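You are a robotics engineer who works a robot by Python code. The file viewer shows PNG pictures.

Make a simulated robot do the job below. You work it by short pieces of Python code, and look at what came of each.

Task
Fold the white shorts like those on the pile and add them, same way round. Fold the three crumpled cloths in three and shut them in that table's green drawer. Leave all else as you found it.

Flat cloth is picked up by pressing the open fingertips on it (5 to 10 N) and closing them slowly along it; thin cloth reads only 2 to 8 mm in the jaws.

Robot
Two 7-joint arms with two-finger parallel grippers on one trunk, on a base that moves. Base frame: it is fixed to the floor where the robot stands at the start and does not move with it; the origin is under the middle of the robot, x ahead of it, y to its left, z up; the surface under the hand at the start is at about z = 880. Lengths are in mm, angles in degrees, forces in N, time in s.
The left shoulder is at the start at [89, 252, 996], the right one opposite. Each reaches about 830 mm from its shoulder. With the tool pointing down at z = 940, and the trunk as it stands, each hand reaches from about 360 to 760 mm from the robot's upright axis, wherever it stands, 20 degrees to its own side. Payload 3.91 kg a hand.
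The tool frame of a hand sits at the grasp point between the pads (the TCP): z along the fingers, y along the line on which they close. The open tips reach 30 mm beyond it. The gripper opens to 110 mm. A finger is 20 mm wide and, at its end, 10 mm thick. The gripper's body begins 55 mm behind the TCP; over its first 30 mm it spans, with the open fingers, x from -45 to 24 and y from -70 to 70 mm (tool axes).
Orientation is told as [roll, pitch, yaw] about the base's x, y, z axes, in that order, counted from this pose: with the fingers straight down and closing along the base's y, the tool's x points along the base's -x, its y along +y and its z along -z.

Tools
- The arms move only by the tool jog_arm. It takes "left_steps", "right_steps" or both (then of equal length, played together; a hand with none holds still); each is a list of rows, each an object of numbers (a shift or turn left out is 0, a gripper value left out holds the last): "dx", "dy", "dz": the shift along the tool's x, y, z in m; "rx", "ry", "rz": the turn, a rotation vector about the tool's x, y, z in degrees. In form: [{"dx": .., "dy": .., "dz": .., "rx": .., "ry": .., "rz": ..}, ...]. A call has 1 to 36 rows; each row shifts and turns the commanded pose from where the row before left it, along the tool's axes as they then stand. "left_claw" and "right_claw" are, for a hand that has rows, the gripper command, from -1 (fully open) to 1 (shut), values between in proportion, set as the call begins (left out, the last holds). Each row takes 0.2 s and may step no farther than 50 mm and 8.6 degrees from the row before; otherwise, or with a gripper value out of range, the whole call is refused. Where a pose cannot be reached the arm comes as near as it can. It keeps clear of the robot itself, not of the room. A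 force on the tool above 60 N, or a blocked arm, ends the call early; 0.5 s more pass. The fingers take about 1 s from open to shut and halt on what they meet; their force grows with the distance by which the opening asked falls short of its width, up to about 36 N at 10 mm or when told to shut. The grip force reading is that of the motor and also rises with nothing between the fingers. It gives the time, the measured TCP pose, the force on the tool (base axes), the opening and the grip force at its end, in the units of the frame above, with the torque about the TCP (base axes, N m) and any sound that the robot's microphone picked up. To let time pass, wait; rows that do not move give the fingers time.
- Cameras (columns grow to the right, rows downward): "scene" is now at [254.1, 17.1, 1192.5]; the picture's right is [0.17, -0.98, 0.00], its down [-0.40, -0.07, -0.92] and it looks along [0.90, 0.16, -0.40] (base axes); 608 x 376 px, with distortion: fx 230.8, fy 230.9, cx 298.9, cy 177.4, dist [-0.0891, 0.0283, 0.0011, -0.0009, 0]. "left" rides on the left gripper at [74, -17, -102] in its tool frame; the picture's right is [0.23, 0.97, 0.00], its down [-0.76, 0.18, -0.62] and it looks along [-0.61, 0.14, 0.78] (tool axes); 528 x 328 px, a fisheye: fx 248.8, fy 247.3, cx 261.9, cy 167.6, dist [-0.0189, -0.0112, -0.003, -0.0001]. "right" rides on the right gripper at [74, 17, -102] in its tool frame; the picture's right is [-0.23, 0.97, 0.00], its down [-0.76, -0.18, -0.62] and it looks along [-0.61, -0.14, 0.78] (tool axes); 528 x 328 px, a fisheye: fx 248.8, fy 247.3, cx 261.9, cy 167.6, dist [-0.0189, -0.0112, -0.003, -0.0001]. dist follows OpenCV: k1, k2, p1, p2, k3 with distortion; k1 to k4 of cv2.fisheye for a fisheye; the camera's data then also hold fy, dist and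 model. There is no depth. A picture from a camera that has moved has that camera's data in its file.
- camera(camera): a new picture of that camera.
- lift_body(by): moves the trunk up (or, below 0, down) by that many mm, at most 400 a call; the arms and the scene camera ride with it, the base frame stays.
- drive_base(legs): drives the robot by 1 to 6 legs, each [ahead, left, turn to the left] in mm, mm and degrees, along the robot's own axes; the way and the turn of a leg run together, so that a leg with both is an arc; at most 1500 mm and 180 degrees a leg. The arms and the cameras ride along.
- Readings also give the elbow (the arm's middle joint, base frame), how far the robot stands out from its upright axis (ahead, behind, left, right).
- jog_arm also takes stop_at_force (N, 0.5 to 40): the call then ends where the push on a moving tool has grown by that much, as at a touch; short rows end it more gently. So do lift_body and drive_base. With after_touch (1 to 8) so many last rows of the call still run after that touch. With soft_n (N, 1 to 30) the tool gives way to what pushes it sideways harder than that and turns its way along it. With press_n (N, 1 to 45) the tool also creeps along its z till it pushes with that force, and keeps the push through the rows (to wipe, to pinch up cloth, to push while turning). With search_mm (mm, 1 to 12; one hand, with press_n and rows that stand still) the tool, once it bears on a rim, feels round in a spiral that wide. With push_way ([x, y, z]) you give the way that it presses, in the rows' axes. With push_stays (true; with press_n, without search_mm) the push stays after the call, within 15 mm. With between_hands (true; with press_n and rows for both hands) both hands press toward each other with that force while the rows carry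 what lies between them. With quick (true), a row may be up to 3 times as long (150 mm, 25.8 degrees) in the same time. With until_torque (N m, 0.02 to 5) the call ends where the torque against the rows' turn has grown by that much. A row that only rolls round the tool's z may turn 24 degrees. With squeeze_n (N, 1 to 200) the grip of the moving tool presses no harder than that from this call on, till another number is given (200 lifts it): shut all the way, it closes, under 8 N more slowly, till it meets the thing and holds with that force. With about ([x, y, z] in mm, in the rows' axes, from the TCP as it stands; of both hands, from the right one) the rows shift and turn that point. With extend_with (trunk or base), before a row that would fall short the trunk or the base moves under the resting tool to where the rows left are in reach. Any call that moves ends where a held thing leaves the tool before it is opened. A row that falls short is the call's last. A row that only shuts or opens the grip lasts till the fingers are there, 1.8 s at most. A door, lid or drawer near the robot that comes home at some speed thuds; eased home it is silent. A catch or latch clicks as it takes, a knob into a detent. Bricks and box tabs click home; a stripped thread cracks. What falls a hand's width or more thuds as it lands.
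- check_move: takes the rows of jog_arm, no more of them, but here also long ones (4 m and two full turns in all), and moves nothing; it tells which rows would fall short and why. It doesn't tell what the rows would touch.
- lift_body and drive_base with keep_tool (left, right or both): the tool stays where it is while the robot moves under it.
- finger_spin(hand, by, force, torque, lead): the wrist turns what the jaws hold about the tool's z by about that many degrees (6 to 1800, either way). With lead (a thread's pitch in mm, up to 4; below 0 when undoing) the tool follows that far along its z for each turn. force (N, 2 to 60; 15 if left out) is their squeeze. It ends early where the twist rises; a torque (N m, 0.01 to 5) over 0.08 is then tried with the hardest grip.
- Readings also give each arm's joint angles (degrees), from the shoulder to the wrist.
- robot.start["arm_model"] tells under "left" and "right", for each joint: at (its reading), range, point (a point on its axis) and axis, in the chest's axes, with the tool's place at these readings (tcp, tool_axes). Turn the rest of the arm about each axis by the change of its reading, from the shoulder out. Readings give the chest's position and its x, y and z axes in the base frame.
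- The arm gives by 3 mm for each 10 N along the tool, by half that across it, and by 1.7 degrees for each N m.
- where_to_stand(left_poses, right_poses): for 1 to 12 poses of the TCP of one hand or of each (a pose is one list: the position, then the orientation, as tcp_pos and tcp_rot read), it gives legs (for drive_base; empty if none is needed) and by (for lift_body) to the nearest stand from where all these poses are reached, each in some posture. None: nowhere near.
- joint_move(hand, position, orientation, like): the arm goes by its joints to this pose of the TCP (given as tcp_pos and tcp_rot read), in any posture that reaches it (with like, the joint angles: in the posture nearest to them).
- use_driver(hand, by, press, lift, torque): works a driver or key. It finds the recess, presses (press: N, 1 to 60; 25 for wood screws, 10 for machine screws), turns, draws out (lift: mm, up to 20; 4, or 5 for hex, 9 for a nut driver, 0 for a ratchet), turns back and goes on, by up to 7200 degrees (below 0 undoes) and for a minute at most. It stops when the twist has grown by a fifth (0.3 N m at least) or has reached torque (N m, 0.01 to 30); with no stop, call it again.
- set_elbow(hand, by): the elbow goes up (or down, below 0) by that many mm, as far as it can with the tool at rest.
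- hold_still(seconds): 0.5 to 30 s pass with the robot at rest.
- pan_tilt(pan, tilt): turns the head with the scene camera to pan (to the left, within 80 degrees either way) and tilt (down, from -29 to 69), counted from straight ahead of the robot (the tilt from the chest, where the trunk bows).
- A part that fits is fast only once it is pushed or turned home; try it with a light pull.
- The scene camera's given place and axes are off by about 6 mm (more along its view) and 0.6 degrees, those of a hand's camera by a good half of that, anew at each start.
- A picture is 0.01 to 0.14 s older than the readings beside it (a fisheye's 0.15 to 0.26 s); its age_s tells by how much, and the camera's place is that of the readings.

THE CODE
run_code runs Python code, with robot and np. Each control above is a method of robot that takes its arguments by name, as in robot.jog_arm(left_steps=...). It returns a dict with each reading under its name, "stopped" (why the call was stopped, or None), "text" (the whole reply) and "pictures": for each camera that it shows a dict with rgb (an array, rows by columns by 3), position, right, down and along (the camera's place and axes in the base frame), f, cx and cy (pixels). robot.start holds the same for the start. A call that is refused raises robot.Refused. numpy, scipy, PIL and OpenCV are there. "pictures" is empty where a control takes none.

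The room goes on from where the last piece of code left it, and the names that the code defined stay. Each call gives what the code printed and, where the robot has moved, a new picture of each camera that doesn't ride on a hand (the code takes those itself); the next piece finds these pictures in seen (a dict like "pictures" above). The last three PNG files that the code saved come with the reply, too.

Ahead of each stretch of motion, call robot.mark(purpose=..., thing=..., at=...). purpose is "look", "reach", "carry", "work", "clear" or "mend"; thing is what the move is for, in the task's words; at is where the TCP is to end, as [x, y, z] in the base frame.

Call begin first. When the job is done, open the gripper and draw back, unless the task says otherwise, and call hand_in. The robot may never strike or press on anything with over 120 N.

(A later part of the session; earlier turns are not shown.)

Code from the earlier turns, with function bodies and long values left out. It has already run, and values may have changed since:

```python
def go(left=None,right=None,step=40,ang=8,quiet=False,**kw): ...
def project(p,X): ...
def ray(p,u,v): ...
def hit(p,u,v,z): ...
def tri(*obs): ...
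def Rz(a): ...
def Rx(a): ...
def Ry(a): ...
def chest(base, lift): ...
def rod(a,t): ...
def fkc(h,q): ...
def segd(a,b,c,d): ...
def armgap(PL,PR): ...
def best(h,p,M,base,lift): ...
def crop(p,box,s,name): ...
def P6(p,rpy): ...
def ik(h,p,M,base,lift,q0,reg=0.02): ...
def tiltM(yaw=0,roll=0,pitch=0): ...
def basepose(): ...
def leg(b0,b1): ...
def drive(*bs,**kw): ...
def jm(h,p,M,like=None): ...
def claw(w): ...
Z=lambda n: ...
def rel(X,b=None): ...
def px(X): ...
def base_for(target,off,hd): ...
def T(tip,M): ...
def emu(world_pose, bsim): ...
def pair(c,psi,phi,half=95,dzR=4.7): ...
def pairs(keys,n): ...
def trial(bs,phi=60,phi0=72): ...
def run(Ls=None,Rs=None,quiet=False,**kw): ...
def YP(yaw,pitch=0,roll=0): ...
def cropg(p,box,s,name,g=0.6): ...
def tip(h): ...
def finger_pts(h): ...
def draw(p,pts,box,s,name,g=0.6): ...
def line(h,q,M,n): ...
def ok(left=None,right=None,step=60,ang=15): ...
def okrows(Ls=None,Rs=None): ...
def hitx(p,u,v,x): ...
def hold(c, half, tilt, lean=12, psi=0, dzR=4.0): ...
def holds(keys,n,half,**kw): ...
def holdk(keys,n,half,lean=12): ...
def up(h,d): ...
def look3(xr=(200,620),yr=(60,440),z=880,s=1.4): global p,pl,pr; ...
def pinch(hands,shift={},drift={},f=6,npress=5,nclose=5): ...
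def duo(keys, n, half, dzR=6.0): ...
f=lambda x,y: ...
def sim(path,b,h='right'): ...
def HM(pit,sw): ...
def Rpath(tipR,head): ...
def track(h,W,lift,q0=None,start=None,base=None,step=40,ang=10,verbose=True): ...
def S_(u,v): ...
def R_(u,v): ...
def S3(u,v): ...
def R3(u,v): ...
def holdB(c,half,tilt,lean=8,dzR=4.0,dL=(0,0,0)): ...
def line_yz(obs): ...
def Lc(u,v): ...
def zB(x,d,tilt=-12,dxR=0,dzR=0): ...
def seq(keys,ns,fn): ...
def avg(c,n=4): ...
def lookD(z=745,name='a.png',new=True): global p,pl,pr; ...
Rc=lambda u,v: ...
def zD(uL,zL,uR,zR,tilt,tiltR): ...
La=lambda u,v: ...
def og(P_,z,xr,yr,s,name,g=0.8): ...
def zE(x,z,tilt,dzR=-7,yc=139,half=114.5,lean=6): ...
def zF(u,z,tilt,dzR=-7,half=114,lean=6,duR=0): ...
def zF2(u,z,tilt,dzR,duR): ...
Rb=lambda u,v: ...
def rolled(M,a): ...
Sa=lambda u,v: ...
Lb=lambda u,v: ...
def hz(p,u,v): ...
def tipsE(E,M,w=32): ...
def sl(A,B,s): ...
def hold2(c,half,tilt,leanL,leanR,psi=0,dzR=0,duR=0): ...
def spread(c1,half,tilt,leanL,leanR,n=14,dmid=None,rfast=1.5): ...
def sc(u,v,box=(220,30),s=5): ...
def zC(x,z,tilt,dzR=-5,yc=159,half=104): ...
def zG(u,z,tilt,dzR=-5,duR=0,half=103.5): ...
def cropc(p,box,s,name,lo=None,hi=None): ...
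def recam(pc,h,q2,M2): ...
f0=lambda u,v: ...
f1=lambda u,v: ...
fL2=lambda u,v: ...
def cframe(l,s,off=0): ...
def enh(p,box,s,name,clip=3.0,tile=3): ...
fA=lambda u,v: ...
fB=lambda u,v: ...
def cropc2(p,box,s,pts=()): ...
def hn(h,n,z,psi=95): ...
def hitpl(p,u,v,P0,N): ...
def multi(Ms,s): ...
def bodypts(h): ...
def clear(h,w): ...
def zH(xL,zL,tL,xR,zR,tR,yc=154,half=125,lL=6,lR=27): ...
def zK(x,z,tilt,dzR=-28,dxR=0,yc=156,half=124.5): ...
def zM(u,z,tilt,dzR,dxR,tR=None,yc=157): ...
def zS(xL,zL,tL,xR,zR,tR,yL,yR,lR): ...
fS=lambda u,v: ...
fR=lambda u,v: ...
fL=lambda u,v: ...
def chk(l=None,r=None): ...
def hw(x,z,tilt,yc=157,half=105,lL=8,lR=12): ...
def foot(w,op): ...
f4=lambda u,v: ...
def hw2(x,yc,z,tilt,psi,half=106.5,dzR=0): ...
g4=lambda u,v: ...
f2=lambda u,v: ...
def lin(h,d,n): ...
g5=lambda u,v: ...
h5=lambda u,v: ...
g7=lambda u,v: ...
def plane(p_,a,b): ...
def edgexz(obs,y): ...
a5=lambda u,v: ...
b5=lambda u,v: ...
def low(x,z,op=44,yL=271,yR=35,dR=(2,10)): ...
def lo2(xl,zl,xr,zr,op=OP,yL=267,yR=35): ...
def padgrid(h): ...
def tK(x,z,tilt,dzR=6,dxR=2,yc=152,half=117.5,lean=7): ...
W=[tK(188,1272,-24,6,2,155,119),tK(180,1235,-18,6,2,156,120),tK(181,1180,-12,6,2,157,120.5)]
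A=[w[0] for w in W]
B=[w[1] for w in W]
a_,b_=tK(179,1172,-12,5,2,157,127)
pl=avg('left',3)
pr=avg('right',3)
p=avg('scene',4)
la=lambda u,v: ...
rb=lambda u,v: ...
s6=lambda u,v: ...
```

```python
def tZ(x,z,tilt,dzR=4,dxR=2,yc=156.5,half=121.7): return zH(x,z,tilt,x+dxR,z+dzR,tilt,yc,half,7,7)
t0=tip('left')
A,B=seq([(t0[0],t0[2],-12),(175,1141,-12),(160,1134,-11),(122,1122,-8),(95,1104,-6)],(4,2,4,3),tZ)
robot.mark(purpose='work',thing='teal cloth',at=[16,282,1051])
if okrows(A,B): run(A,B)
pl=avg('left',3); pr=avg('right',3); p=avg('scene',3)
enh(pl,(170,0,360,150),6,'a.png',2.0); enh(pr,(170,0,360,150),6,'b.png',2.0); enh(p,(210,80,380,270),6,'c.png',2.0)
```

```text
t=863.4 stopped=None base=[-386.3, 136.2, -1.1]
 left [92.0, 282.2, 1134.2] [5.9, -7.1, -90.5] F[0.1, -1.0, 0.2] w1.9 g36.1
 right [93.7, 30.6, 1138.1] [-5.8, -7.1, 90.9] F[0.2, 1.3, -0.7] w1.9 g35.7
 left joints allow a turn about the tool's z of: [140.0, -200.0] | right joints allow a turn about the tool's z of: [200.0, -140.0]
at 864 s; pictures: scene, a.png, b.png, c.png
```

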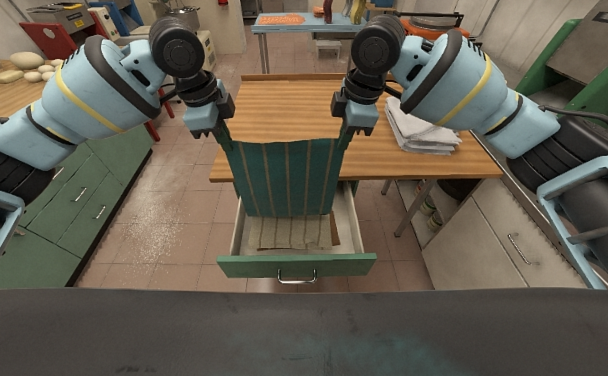

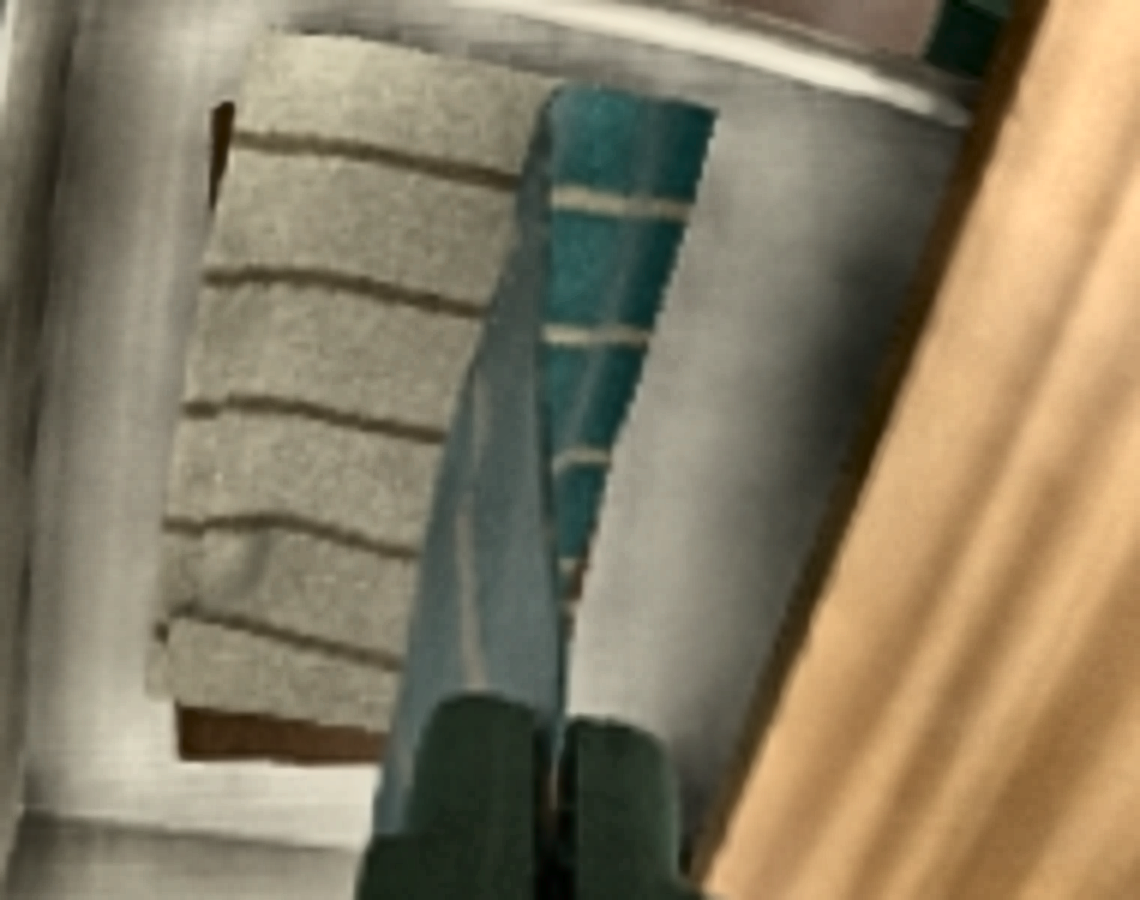

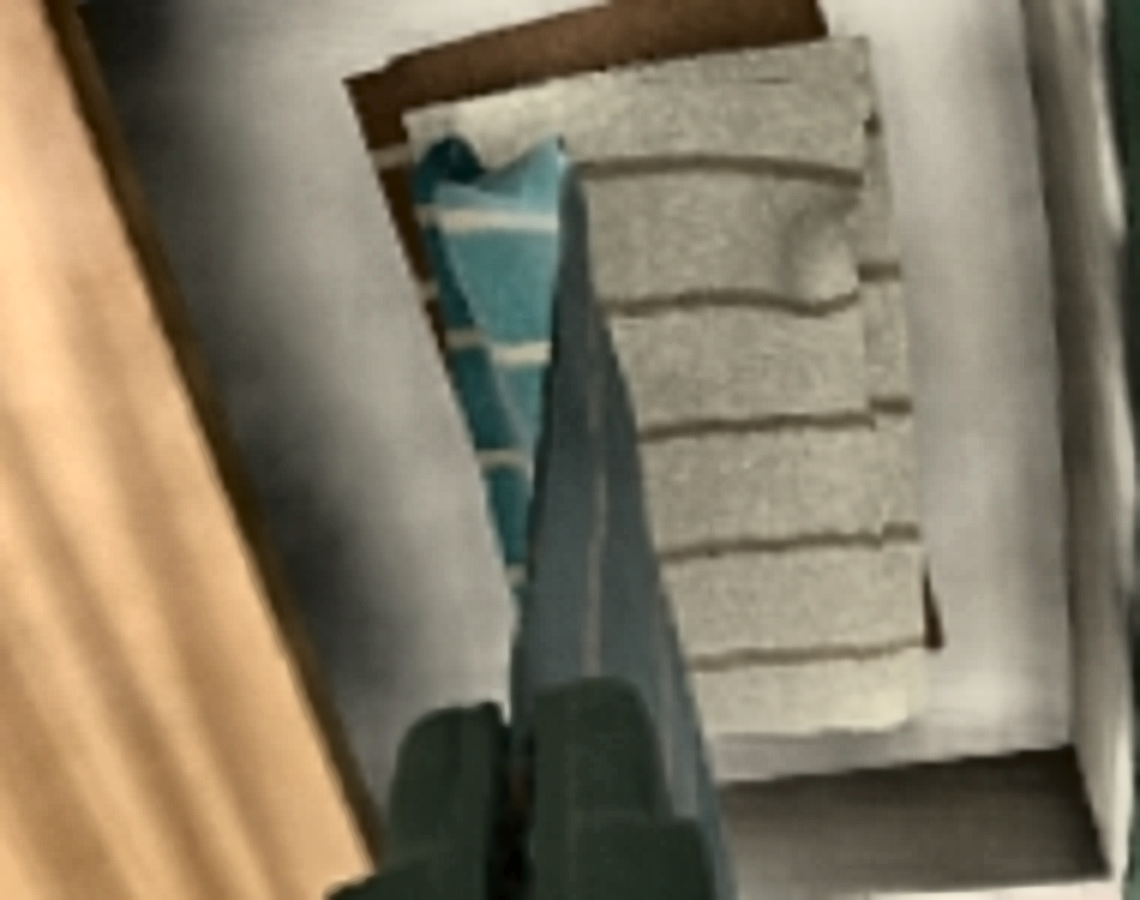

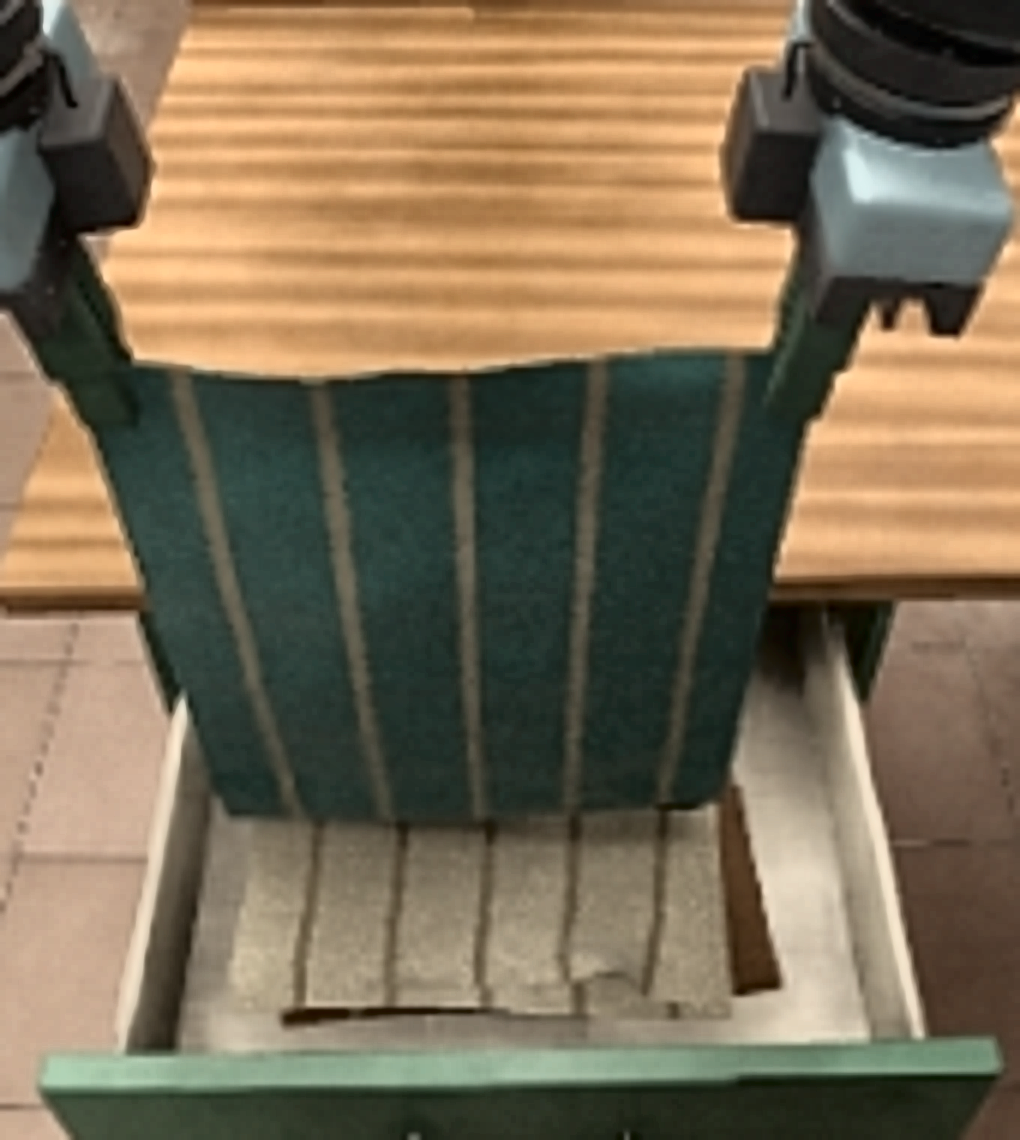

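```python
c6=lambda u,v:(170+u/6-.5,v/6-.5)
for nm,(u,v) in dict(corner=(717,111),s1=(695,210),s2=(650,337),s3=(610,457),s4=(580,568),bend=(553,95)).items(): print('L',nm,[hit(pl,*c6(u,v),z).round(0)[:2] for z in (750,760)])
for nm,(u,v) in dict(corner=(445,140),s5=(417,212),s4=(446,340),s3=(478,458),s2=(508,575),bend=(562,140)).items(): print('R',nm,[hit(pr,*c6(u,v),z).round(0)[:2] for z in (755,765)])
print(tri((pl,*c6(610,457)),(pr,*c6(478,458))),tri((pl,*c6(650,337)),(pr,*c6(508,575))))
lookD(758,'a.png',new=False)
pr=avg('right',8); enh(pr,(225,10,280,70),16,'b.png',2.0)
```

```text
L corner [array([171., 291.]), array([169., 293.])]
L s1 [array([174., 256.]), array([171., 258.])]
L s2 [array([171., 208.]), array([169., 211.])]
L s3 [array([169., 160.]), array([167., 164.])]
L s4 [array([170., 113.]), array([168., 119.])]
L bend [array([120., 284.]), array([119., 286.])]
R corner [array([159.,  36.]), array([157.,  34.])]
R s5 [array([174.,  59.]), array([172.,  56.])]
R s4 [array([177., 106.]), array([174., 103.])]
R s3 [array([177., 152.]), array([175., 148.])]
R s2 [array([179., 201.]), array([177., 196.])]
R bend [array([123.,  45.]), array([122.,  42.])]
(array([175.4024298 , 156.77182175, 743.97850364]), [np.float64(4.5), np.float64(4.5)]) (array([176.55783277, 205.76455226, 745.84282677]), [np.float64(4.3), np.float64(4.3)])
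at 864 s; pictures: a.png, b.png
```

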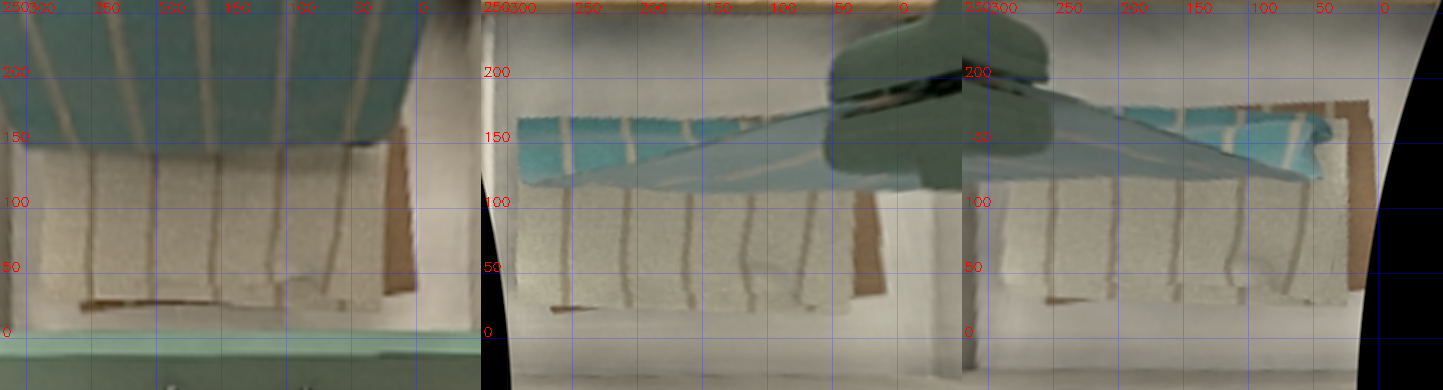

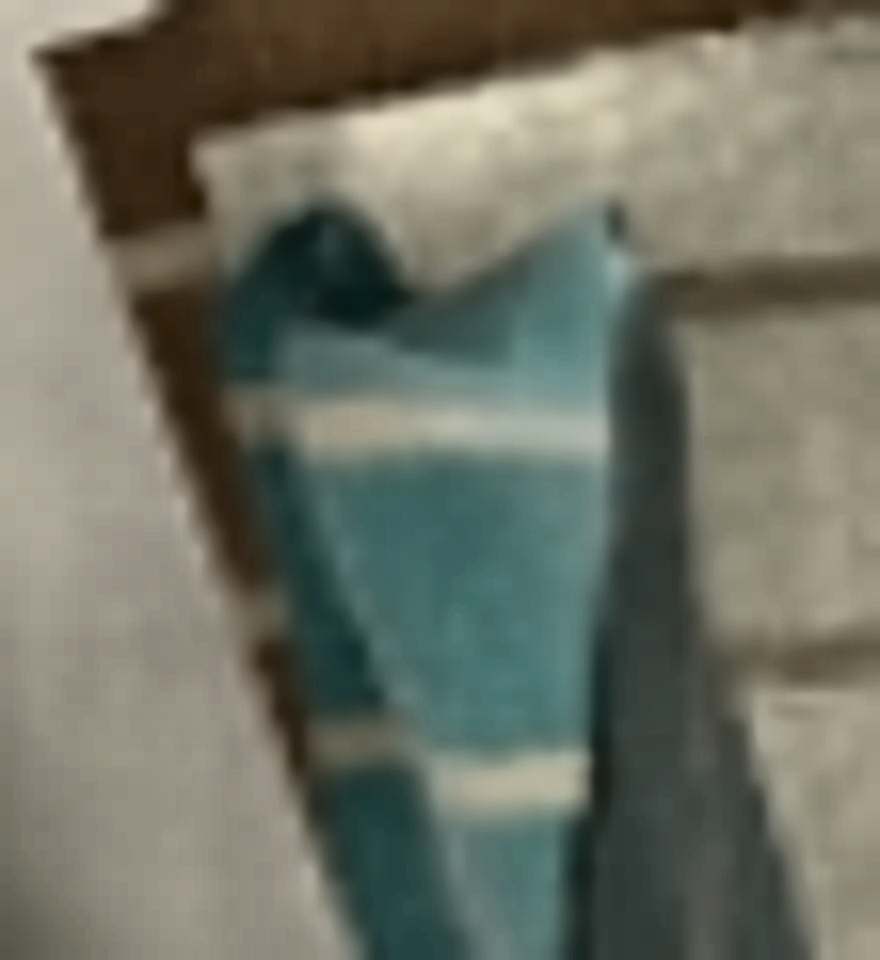

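```python
A,B=seq([(95,1104,-6),(58,1068,-2),(31,1021,2),(62,1023,-3),(92,996,-6)],(4,5,3,4),tZ)
if okrows(A,B): run(A,B)
lookD(760,'a.png')
enh(pl,(170,0,380,170),5,'b.png',2.0); enh(pr,(150,0,360,170),5,'c.png',2.0)
```

```text
t=867.8 stopped=None base=[-386.3, 136.2, -1.1]
 left [89.4, 281.9, 1025.0] [6.0, -6.9, -91.1] F[-0.1, -0.6, 0.3] w1.9 g36.4
 right [90.5, 31.7, 1029.6] [-6.1, -6.8, 90.5] F[0.0, 0.7, -0.5] w1.9 g35.3
 left joints allow a turn about the tool's z of: [140.0, -210.0] | right joints allow a turn about the tool's z of: [210.0, -140.0]
at 868 s; pictures: scene, a.png, b.png, c.png
```

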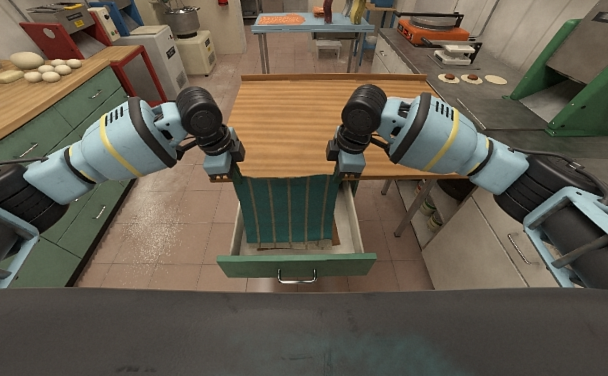

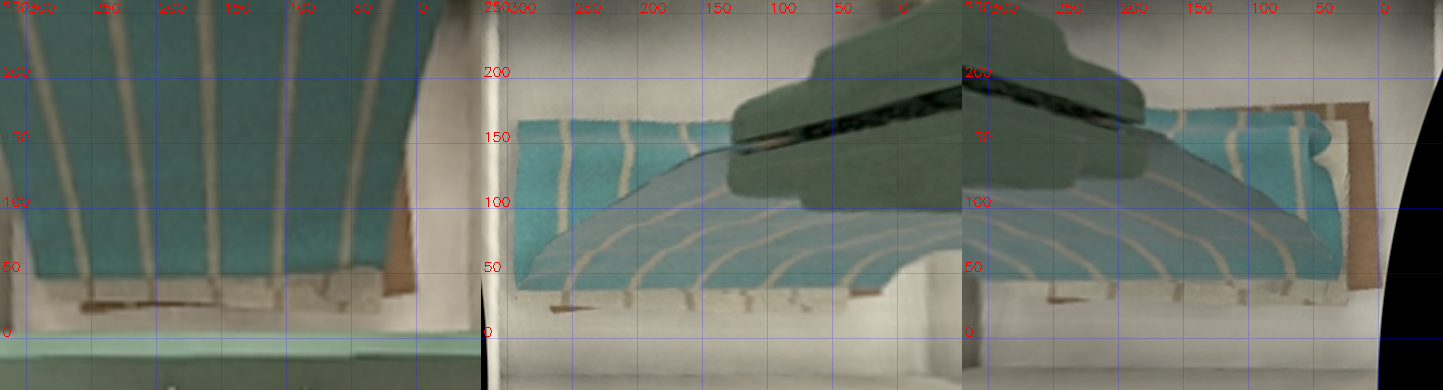

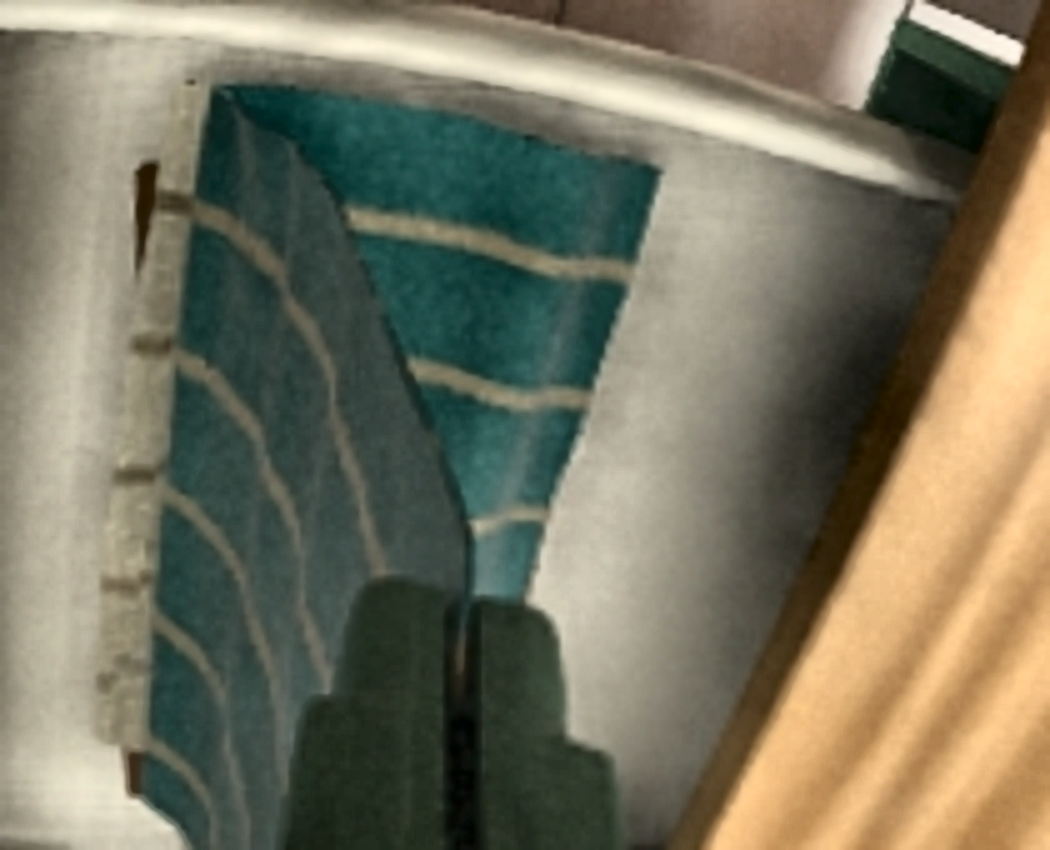

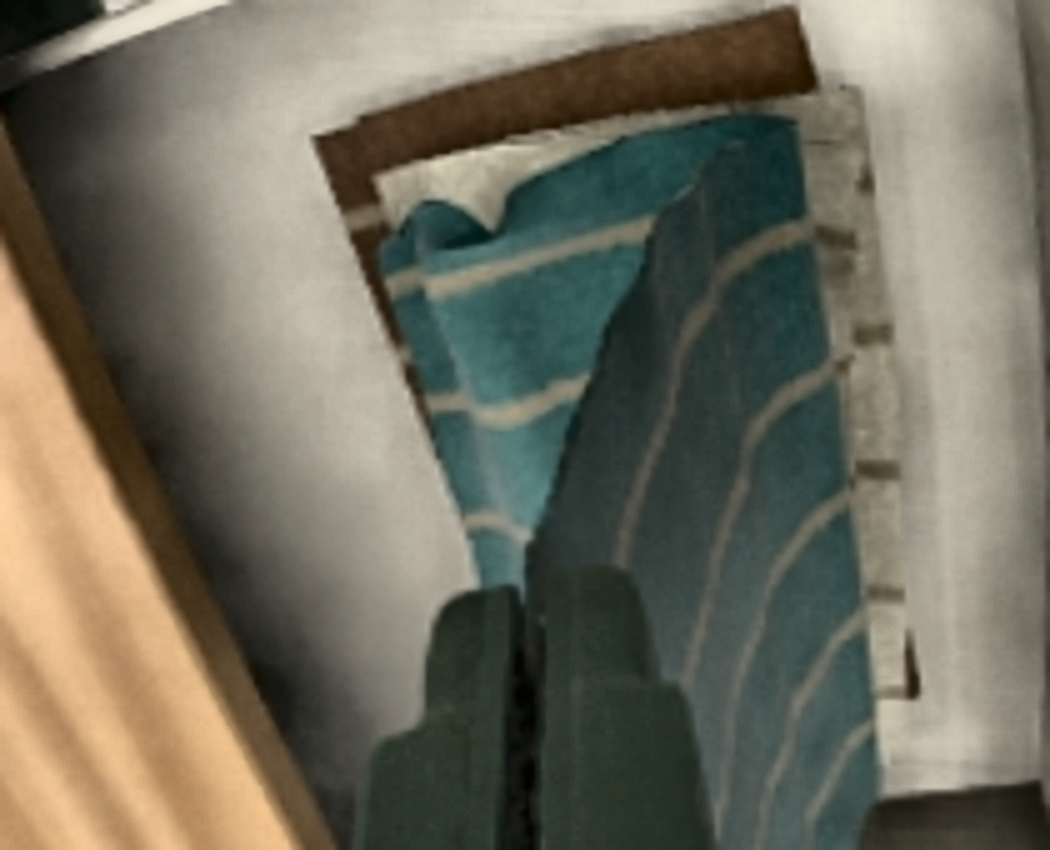

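```python
A,B=seq([(92,996,-6),(122,962,-9),(177,898,-13),(186,877,-14),(183,861,-14),(156,854,-15),(130,836,-15)],(3,6,2,2,3,3),tZ)
print(min(clear('left',w)[1] for w in A),min(clear('right',w)[1] for w in B))
robot.mark(purpose='work',thing='teal cloth',at=list(A[-1][0].round()))
if okrows(A,B): run(A,B)
lookD(765,'a.png')
enh(pl,(100,0,420,220),3,'b.png',2.0); enh(pr,(110,0,430,220),3,'c.png',2.0)
```

```text
67 69
t=872.6 stopped=None base=[-386.3, 136.2, -1.1]
 left [121.4, 281.6, 865.5] [15.1, -6.9, -91.9] F[0.1, -1.6, 0.0] w1.9 g36.3
 right [124.5, 31.1, 869.6] [-15.1, -6.9, 92.1] F[-0.1, 1.8, -0.1] w1.9 g36.2
 left joints allow a turn about the tool's z of: [150.0, -260.0] | right joints allow a turn about the tool's z of: [250.0, -150.0]
at 873 s; pictures: scene, a.png, b.png, c.png
```

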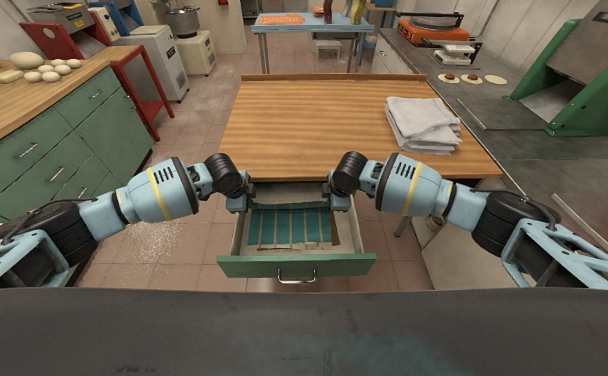

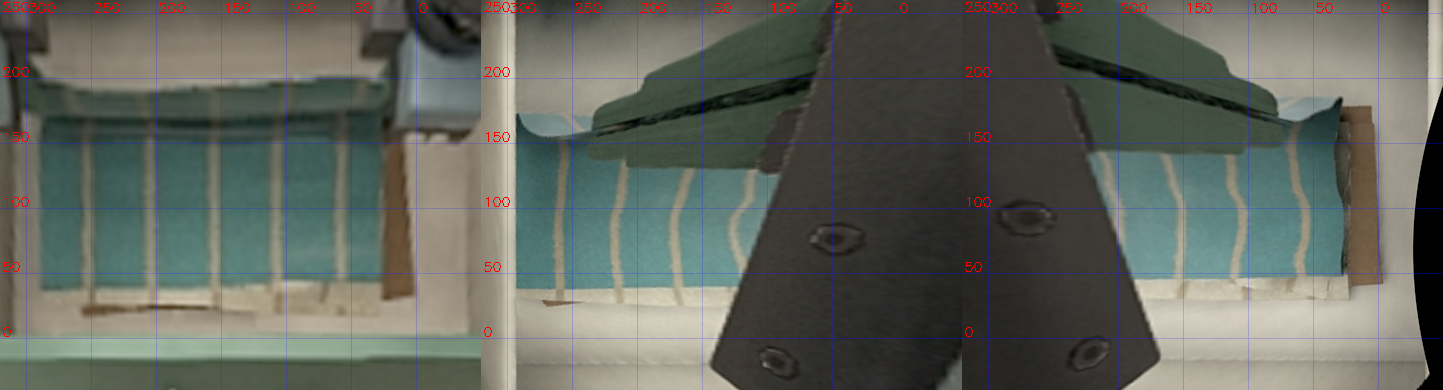

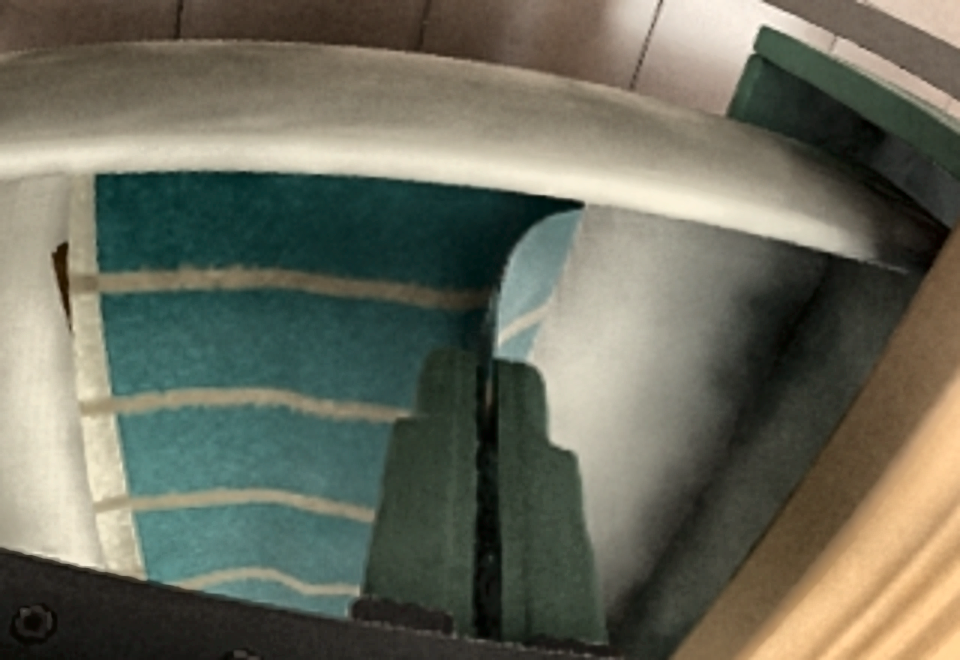

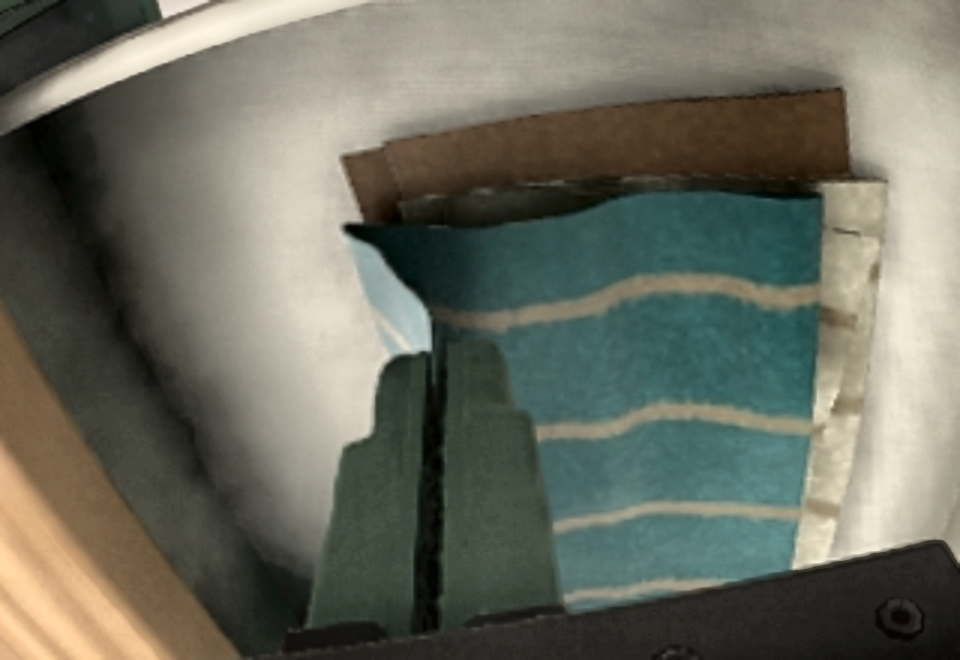

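```python
A,B=seq([(130,836,-15),(100,812,-17),(76,786,-17)],(3,4),lambda x,z,t:tZ(x,z,t,5,3))
print([clear('left',w) for w in A[-2:]],[clear('right',w) for w in B[-2:]])
if okrows(A,B): run(A,B)
lookD(770,'a.png')
enh(pl,(100,0,420,220),3,'b.png',2.0); enh(pr,(110,0,430,220),3,'c.png',2.0); print(tip('left'),tip('right'))
```

```text
[('lw', 23), ('lw', 17)] [('panel', 33), ('fw', 26)]
t=874.5 stopped=None base=[-386.3, 136.2, -1.1]
 left [67.6, 281.8, 814.9] [16.9, -6.7, -91.7] F[0.0, -1.7, 0.0] w1.9 g35.8
 right [70.2, 31.5, 819.2] [-17.1, -6.7, 91.9] F[0.0, 2.0, -0.4] w1.9 g35.8
 left joints allow a turn about the tool's z of: [190.0, -250.0] | right joints allow a turn about the tool's z of: [240.0, -190.0]
[ 76.21787612 278.19378836 786.39162494] [ 78.90544292  35.13602181 790.72203292]
at 874 s; pictures: scene, a.png, b.png, c.png
```

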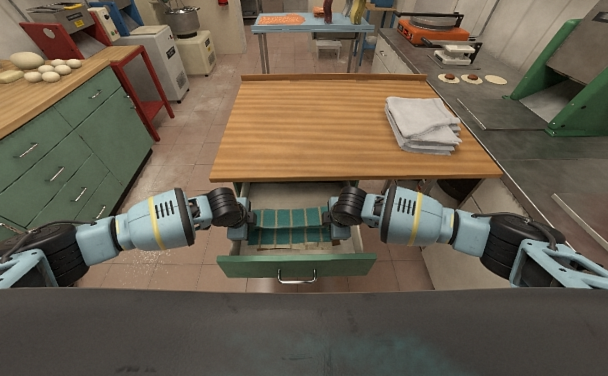

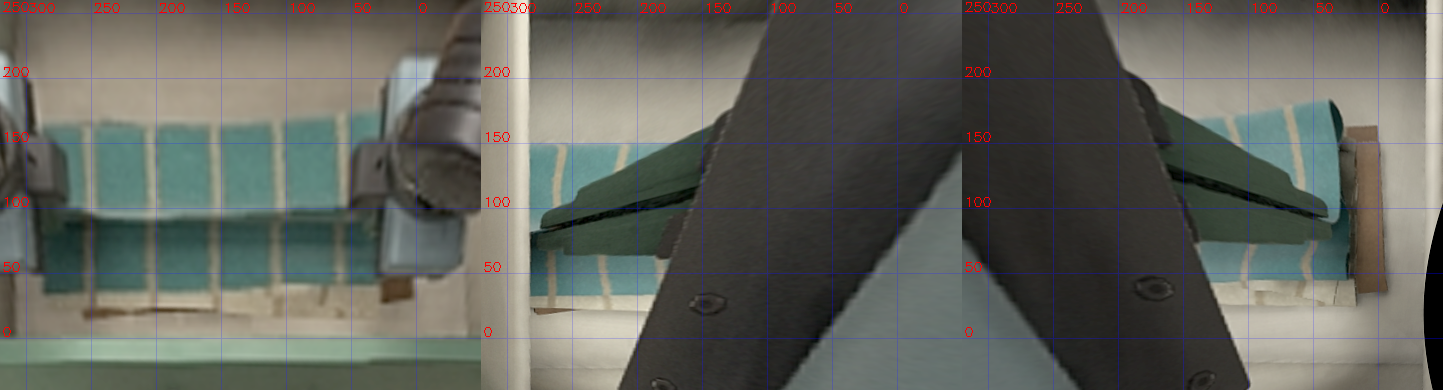

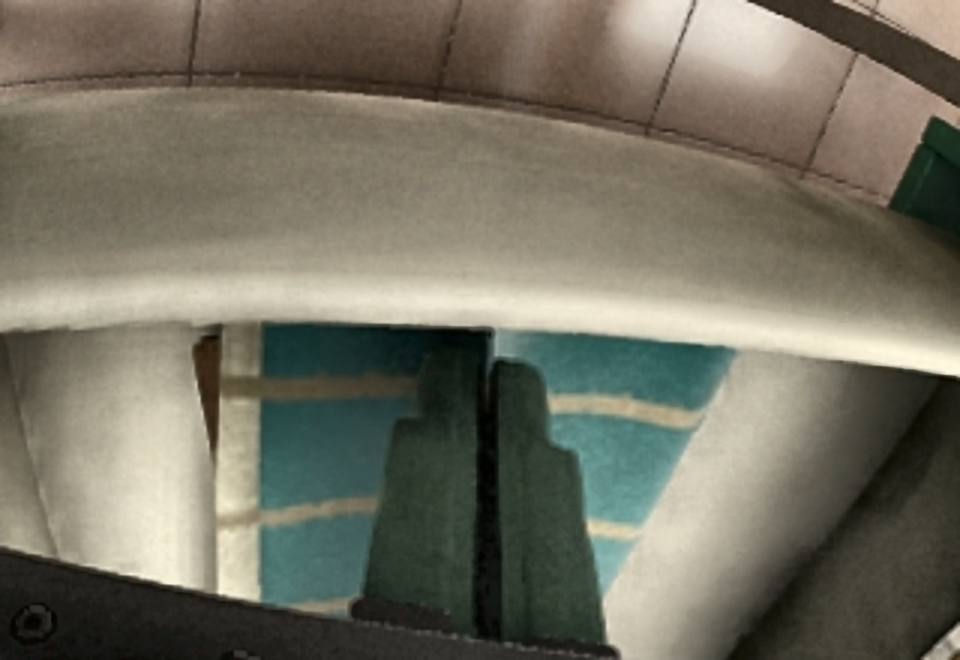

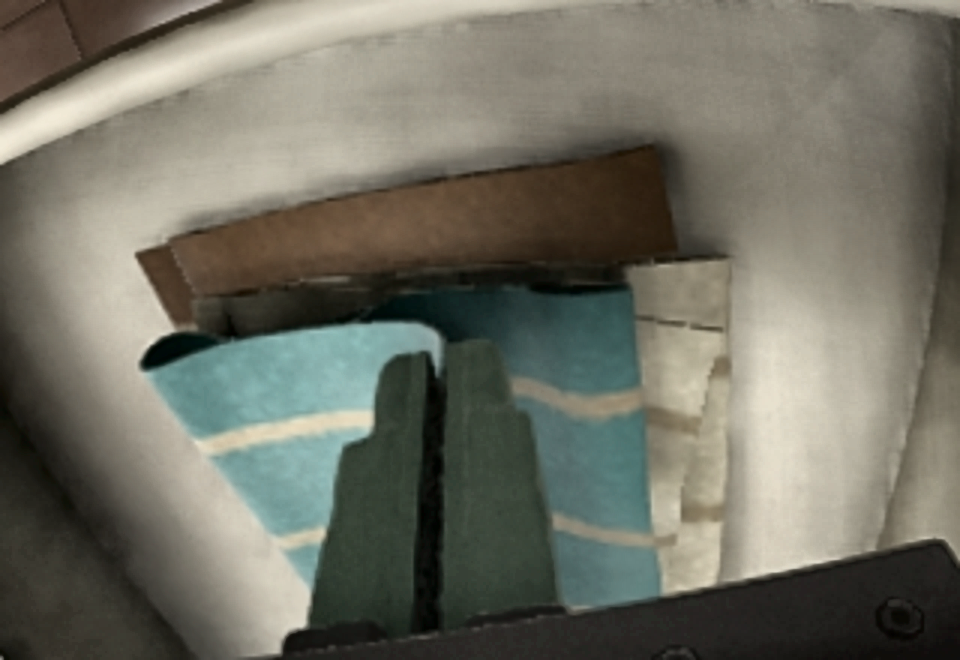

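```python
robot.mark(purpose='clear',thing='teal cloth',at=[55,282,812])
W=[tZ(73,783,-17,5,3,half=121.3),tZ(71,781,-16,5,3,half=121)]
run([w[0] for w in W],[w[1] for w in W],quiet=True)
W=[tZ(69,781,-15.5,5,3,half=121),tZ(66,781,-15,5,3,half=121),tZ(63,781,-14,5,3,half=121)]
print([clear('left',w[0]) for w in W],[clear('right',w[1]) for w in W])
run([w[0] for w in W],[w[1] for w in W],left_claw=claw(26),right_claw=claw(26))
lookD(770,'a.png')
enh(pl,(150,60,370,220),5,'b.png',2.0); enh(pr,(140,60,360,220),5,'c.png',2.0)
```

```text
[('lw', 14), ('panel', 13), ('panel', 12)] [('panel', 20), ('panel', 18), ('panel', 16)]
t=876.5 stopped=None base=[-386.3, 136.2, -1.1]
 left [55.4, 281.6, 809.8] [14.4, -6.7, -91.9] F[0.0, -0.3, 0.0] w25.8 g0.0
 right [58.7, 31.5, 815.2] [-14.3, -6.3, 92.0] F[0.2, 0.1, -0.2] w25.8 g0.1
 left joints allow a turn about the tool's z of: [180.0, -250.0] | right joints allow a turn about the tool's z of: [240.0, -180.0]
at 877 s; pictures: scene, a.png, b.png, c.png
```

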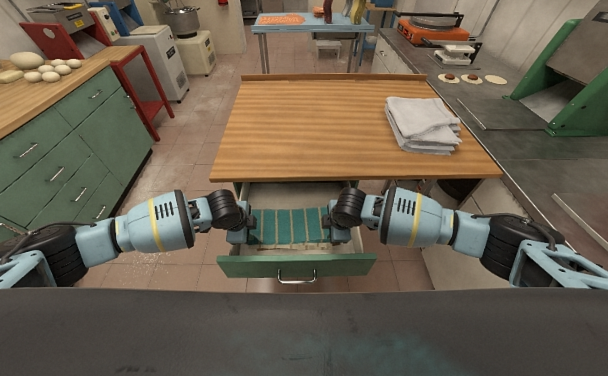

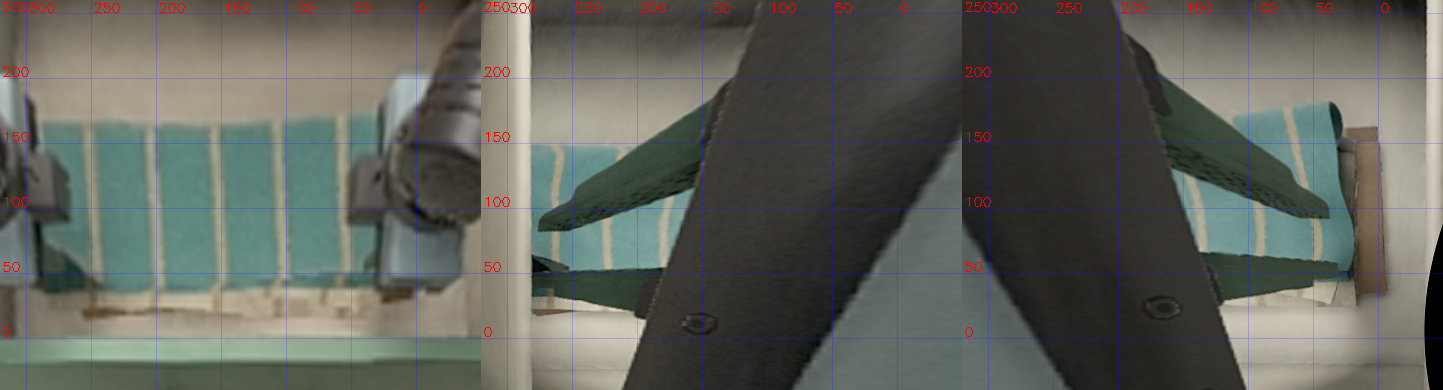

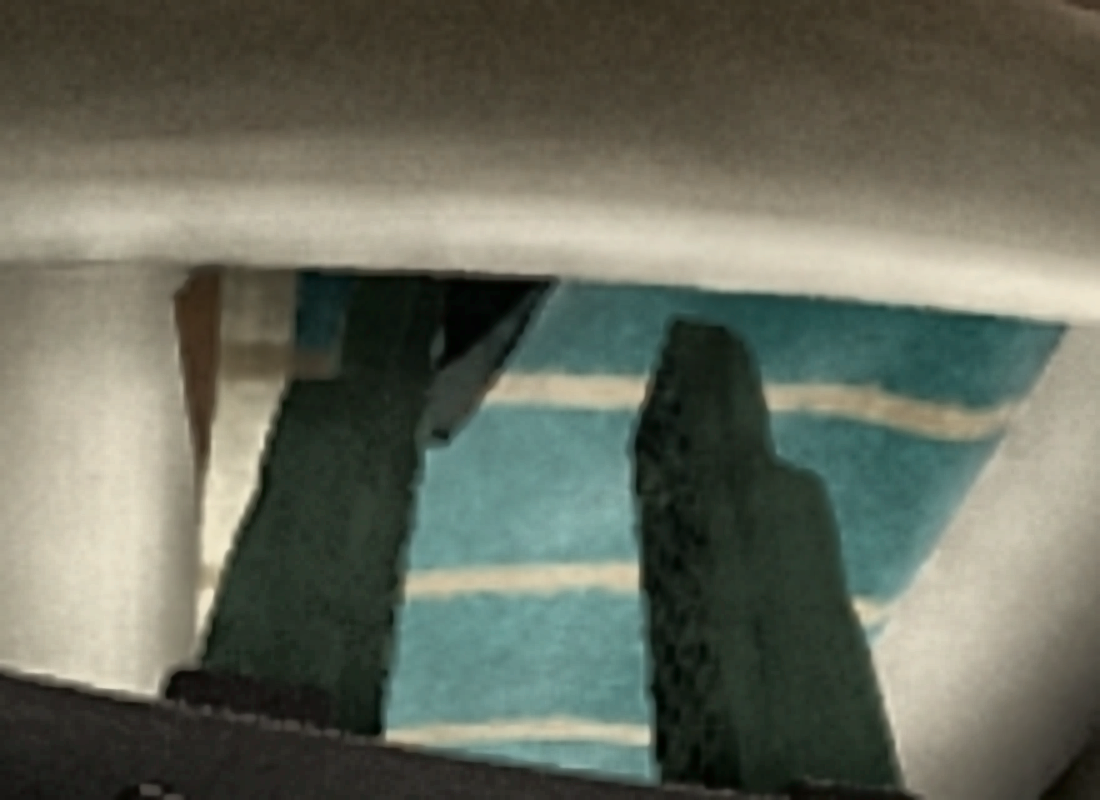

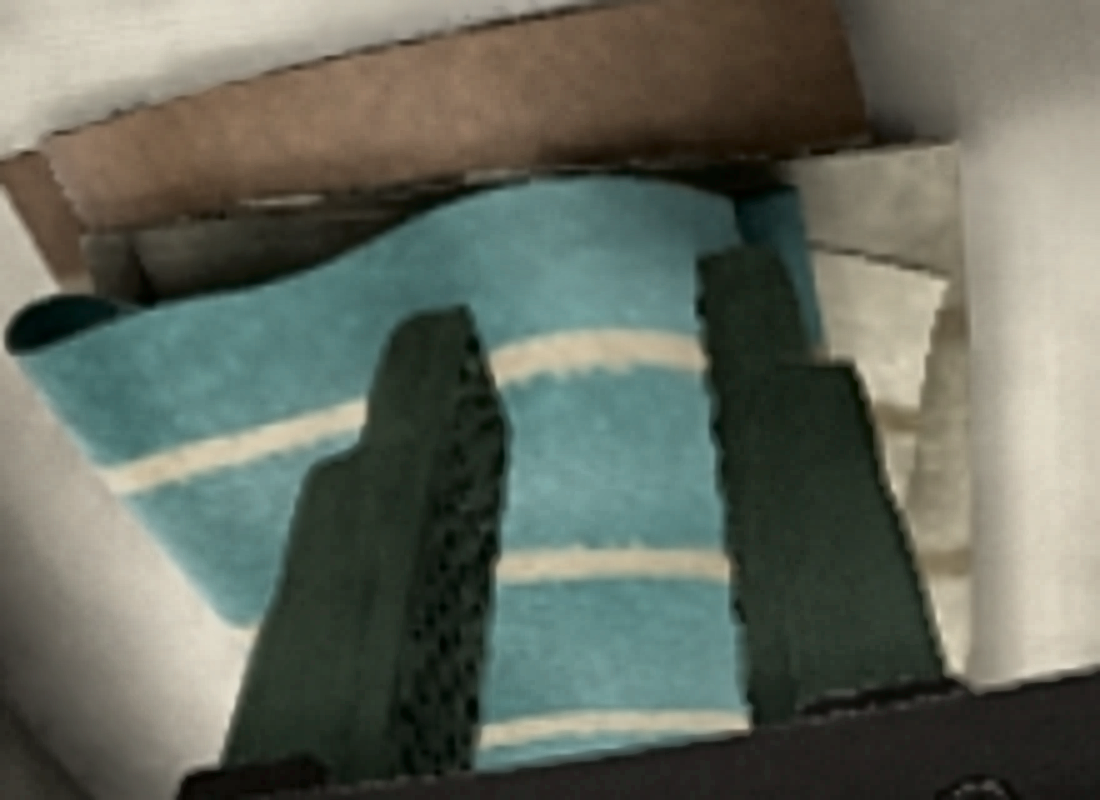

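```python
A=[T((x,277.5,z),Ry(t)@YP(-90,-7)) for x,z,t in [(55,780,-10),(46,779,-6),(37,778,-2),(28,778,2),(22,780,4),(22,795,3),(28,825,0),(40,865,-3),(55,905,-6)]]
B=[T((x,35,z),Ry(t)@YP(90,-7)) for x,z,t in [(64,791,-14),(62,800,-13),(62,812,-13),(62,828,-13),(62,845,-13),(62,862,-13),(62,880,-13),(62,898,-13),(62,915,-13)]]
print([clear('left',w)[1] for w in A],[clear('right',w)[1] for w in B])
robot.mark(purpose='clear',thing='teal cloth',at=list(A[-1][0].round()))
if okrows(A,B): run(A,B)
lookD(768,'a.png')
enh(pl,(150,0,420,200),4,'b.png',2.0); enh(pr,(110,0,380,200),4,'c.png',2.0)
```

```text
[10, 9, 12, 16, 21, 34, 61, 97, 134] [16, 22, 33, 48, 65, 81, 99, 117, 134]
t=878.8 stopped=None base=[-386.3, 136.2, -1.1]
 left [51.6, 280.6, 935.2] [5.9, -6.9, -90.4] F[-0.1, -0.1, 0.1] w25.8 g0.1
 right [55.7, 30.1, 943.9] [-12.9, -6.8, 91.6] F[0.3, 0.1, -0.7] w25.8 g0.0
 left joints allow a turn about the tool's z of: [150.0, -220.0] | right joints allow a turn about the tool's z of: [240.0, -160.0]
at 879 s; pictures: scene, a.png, b.png, c.png
```

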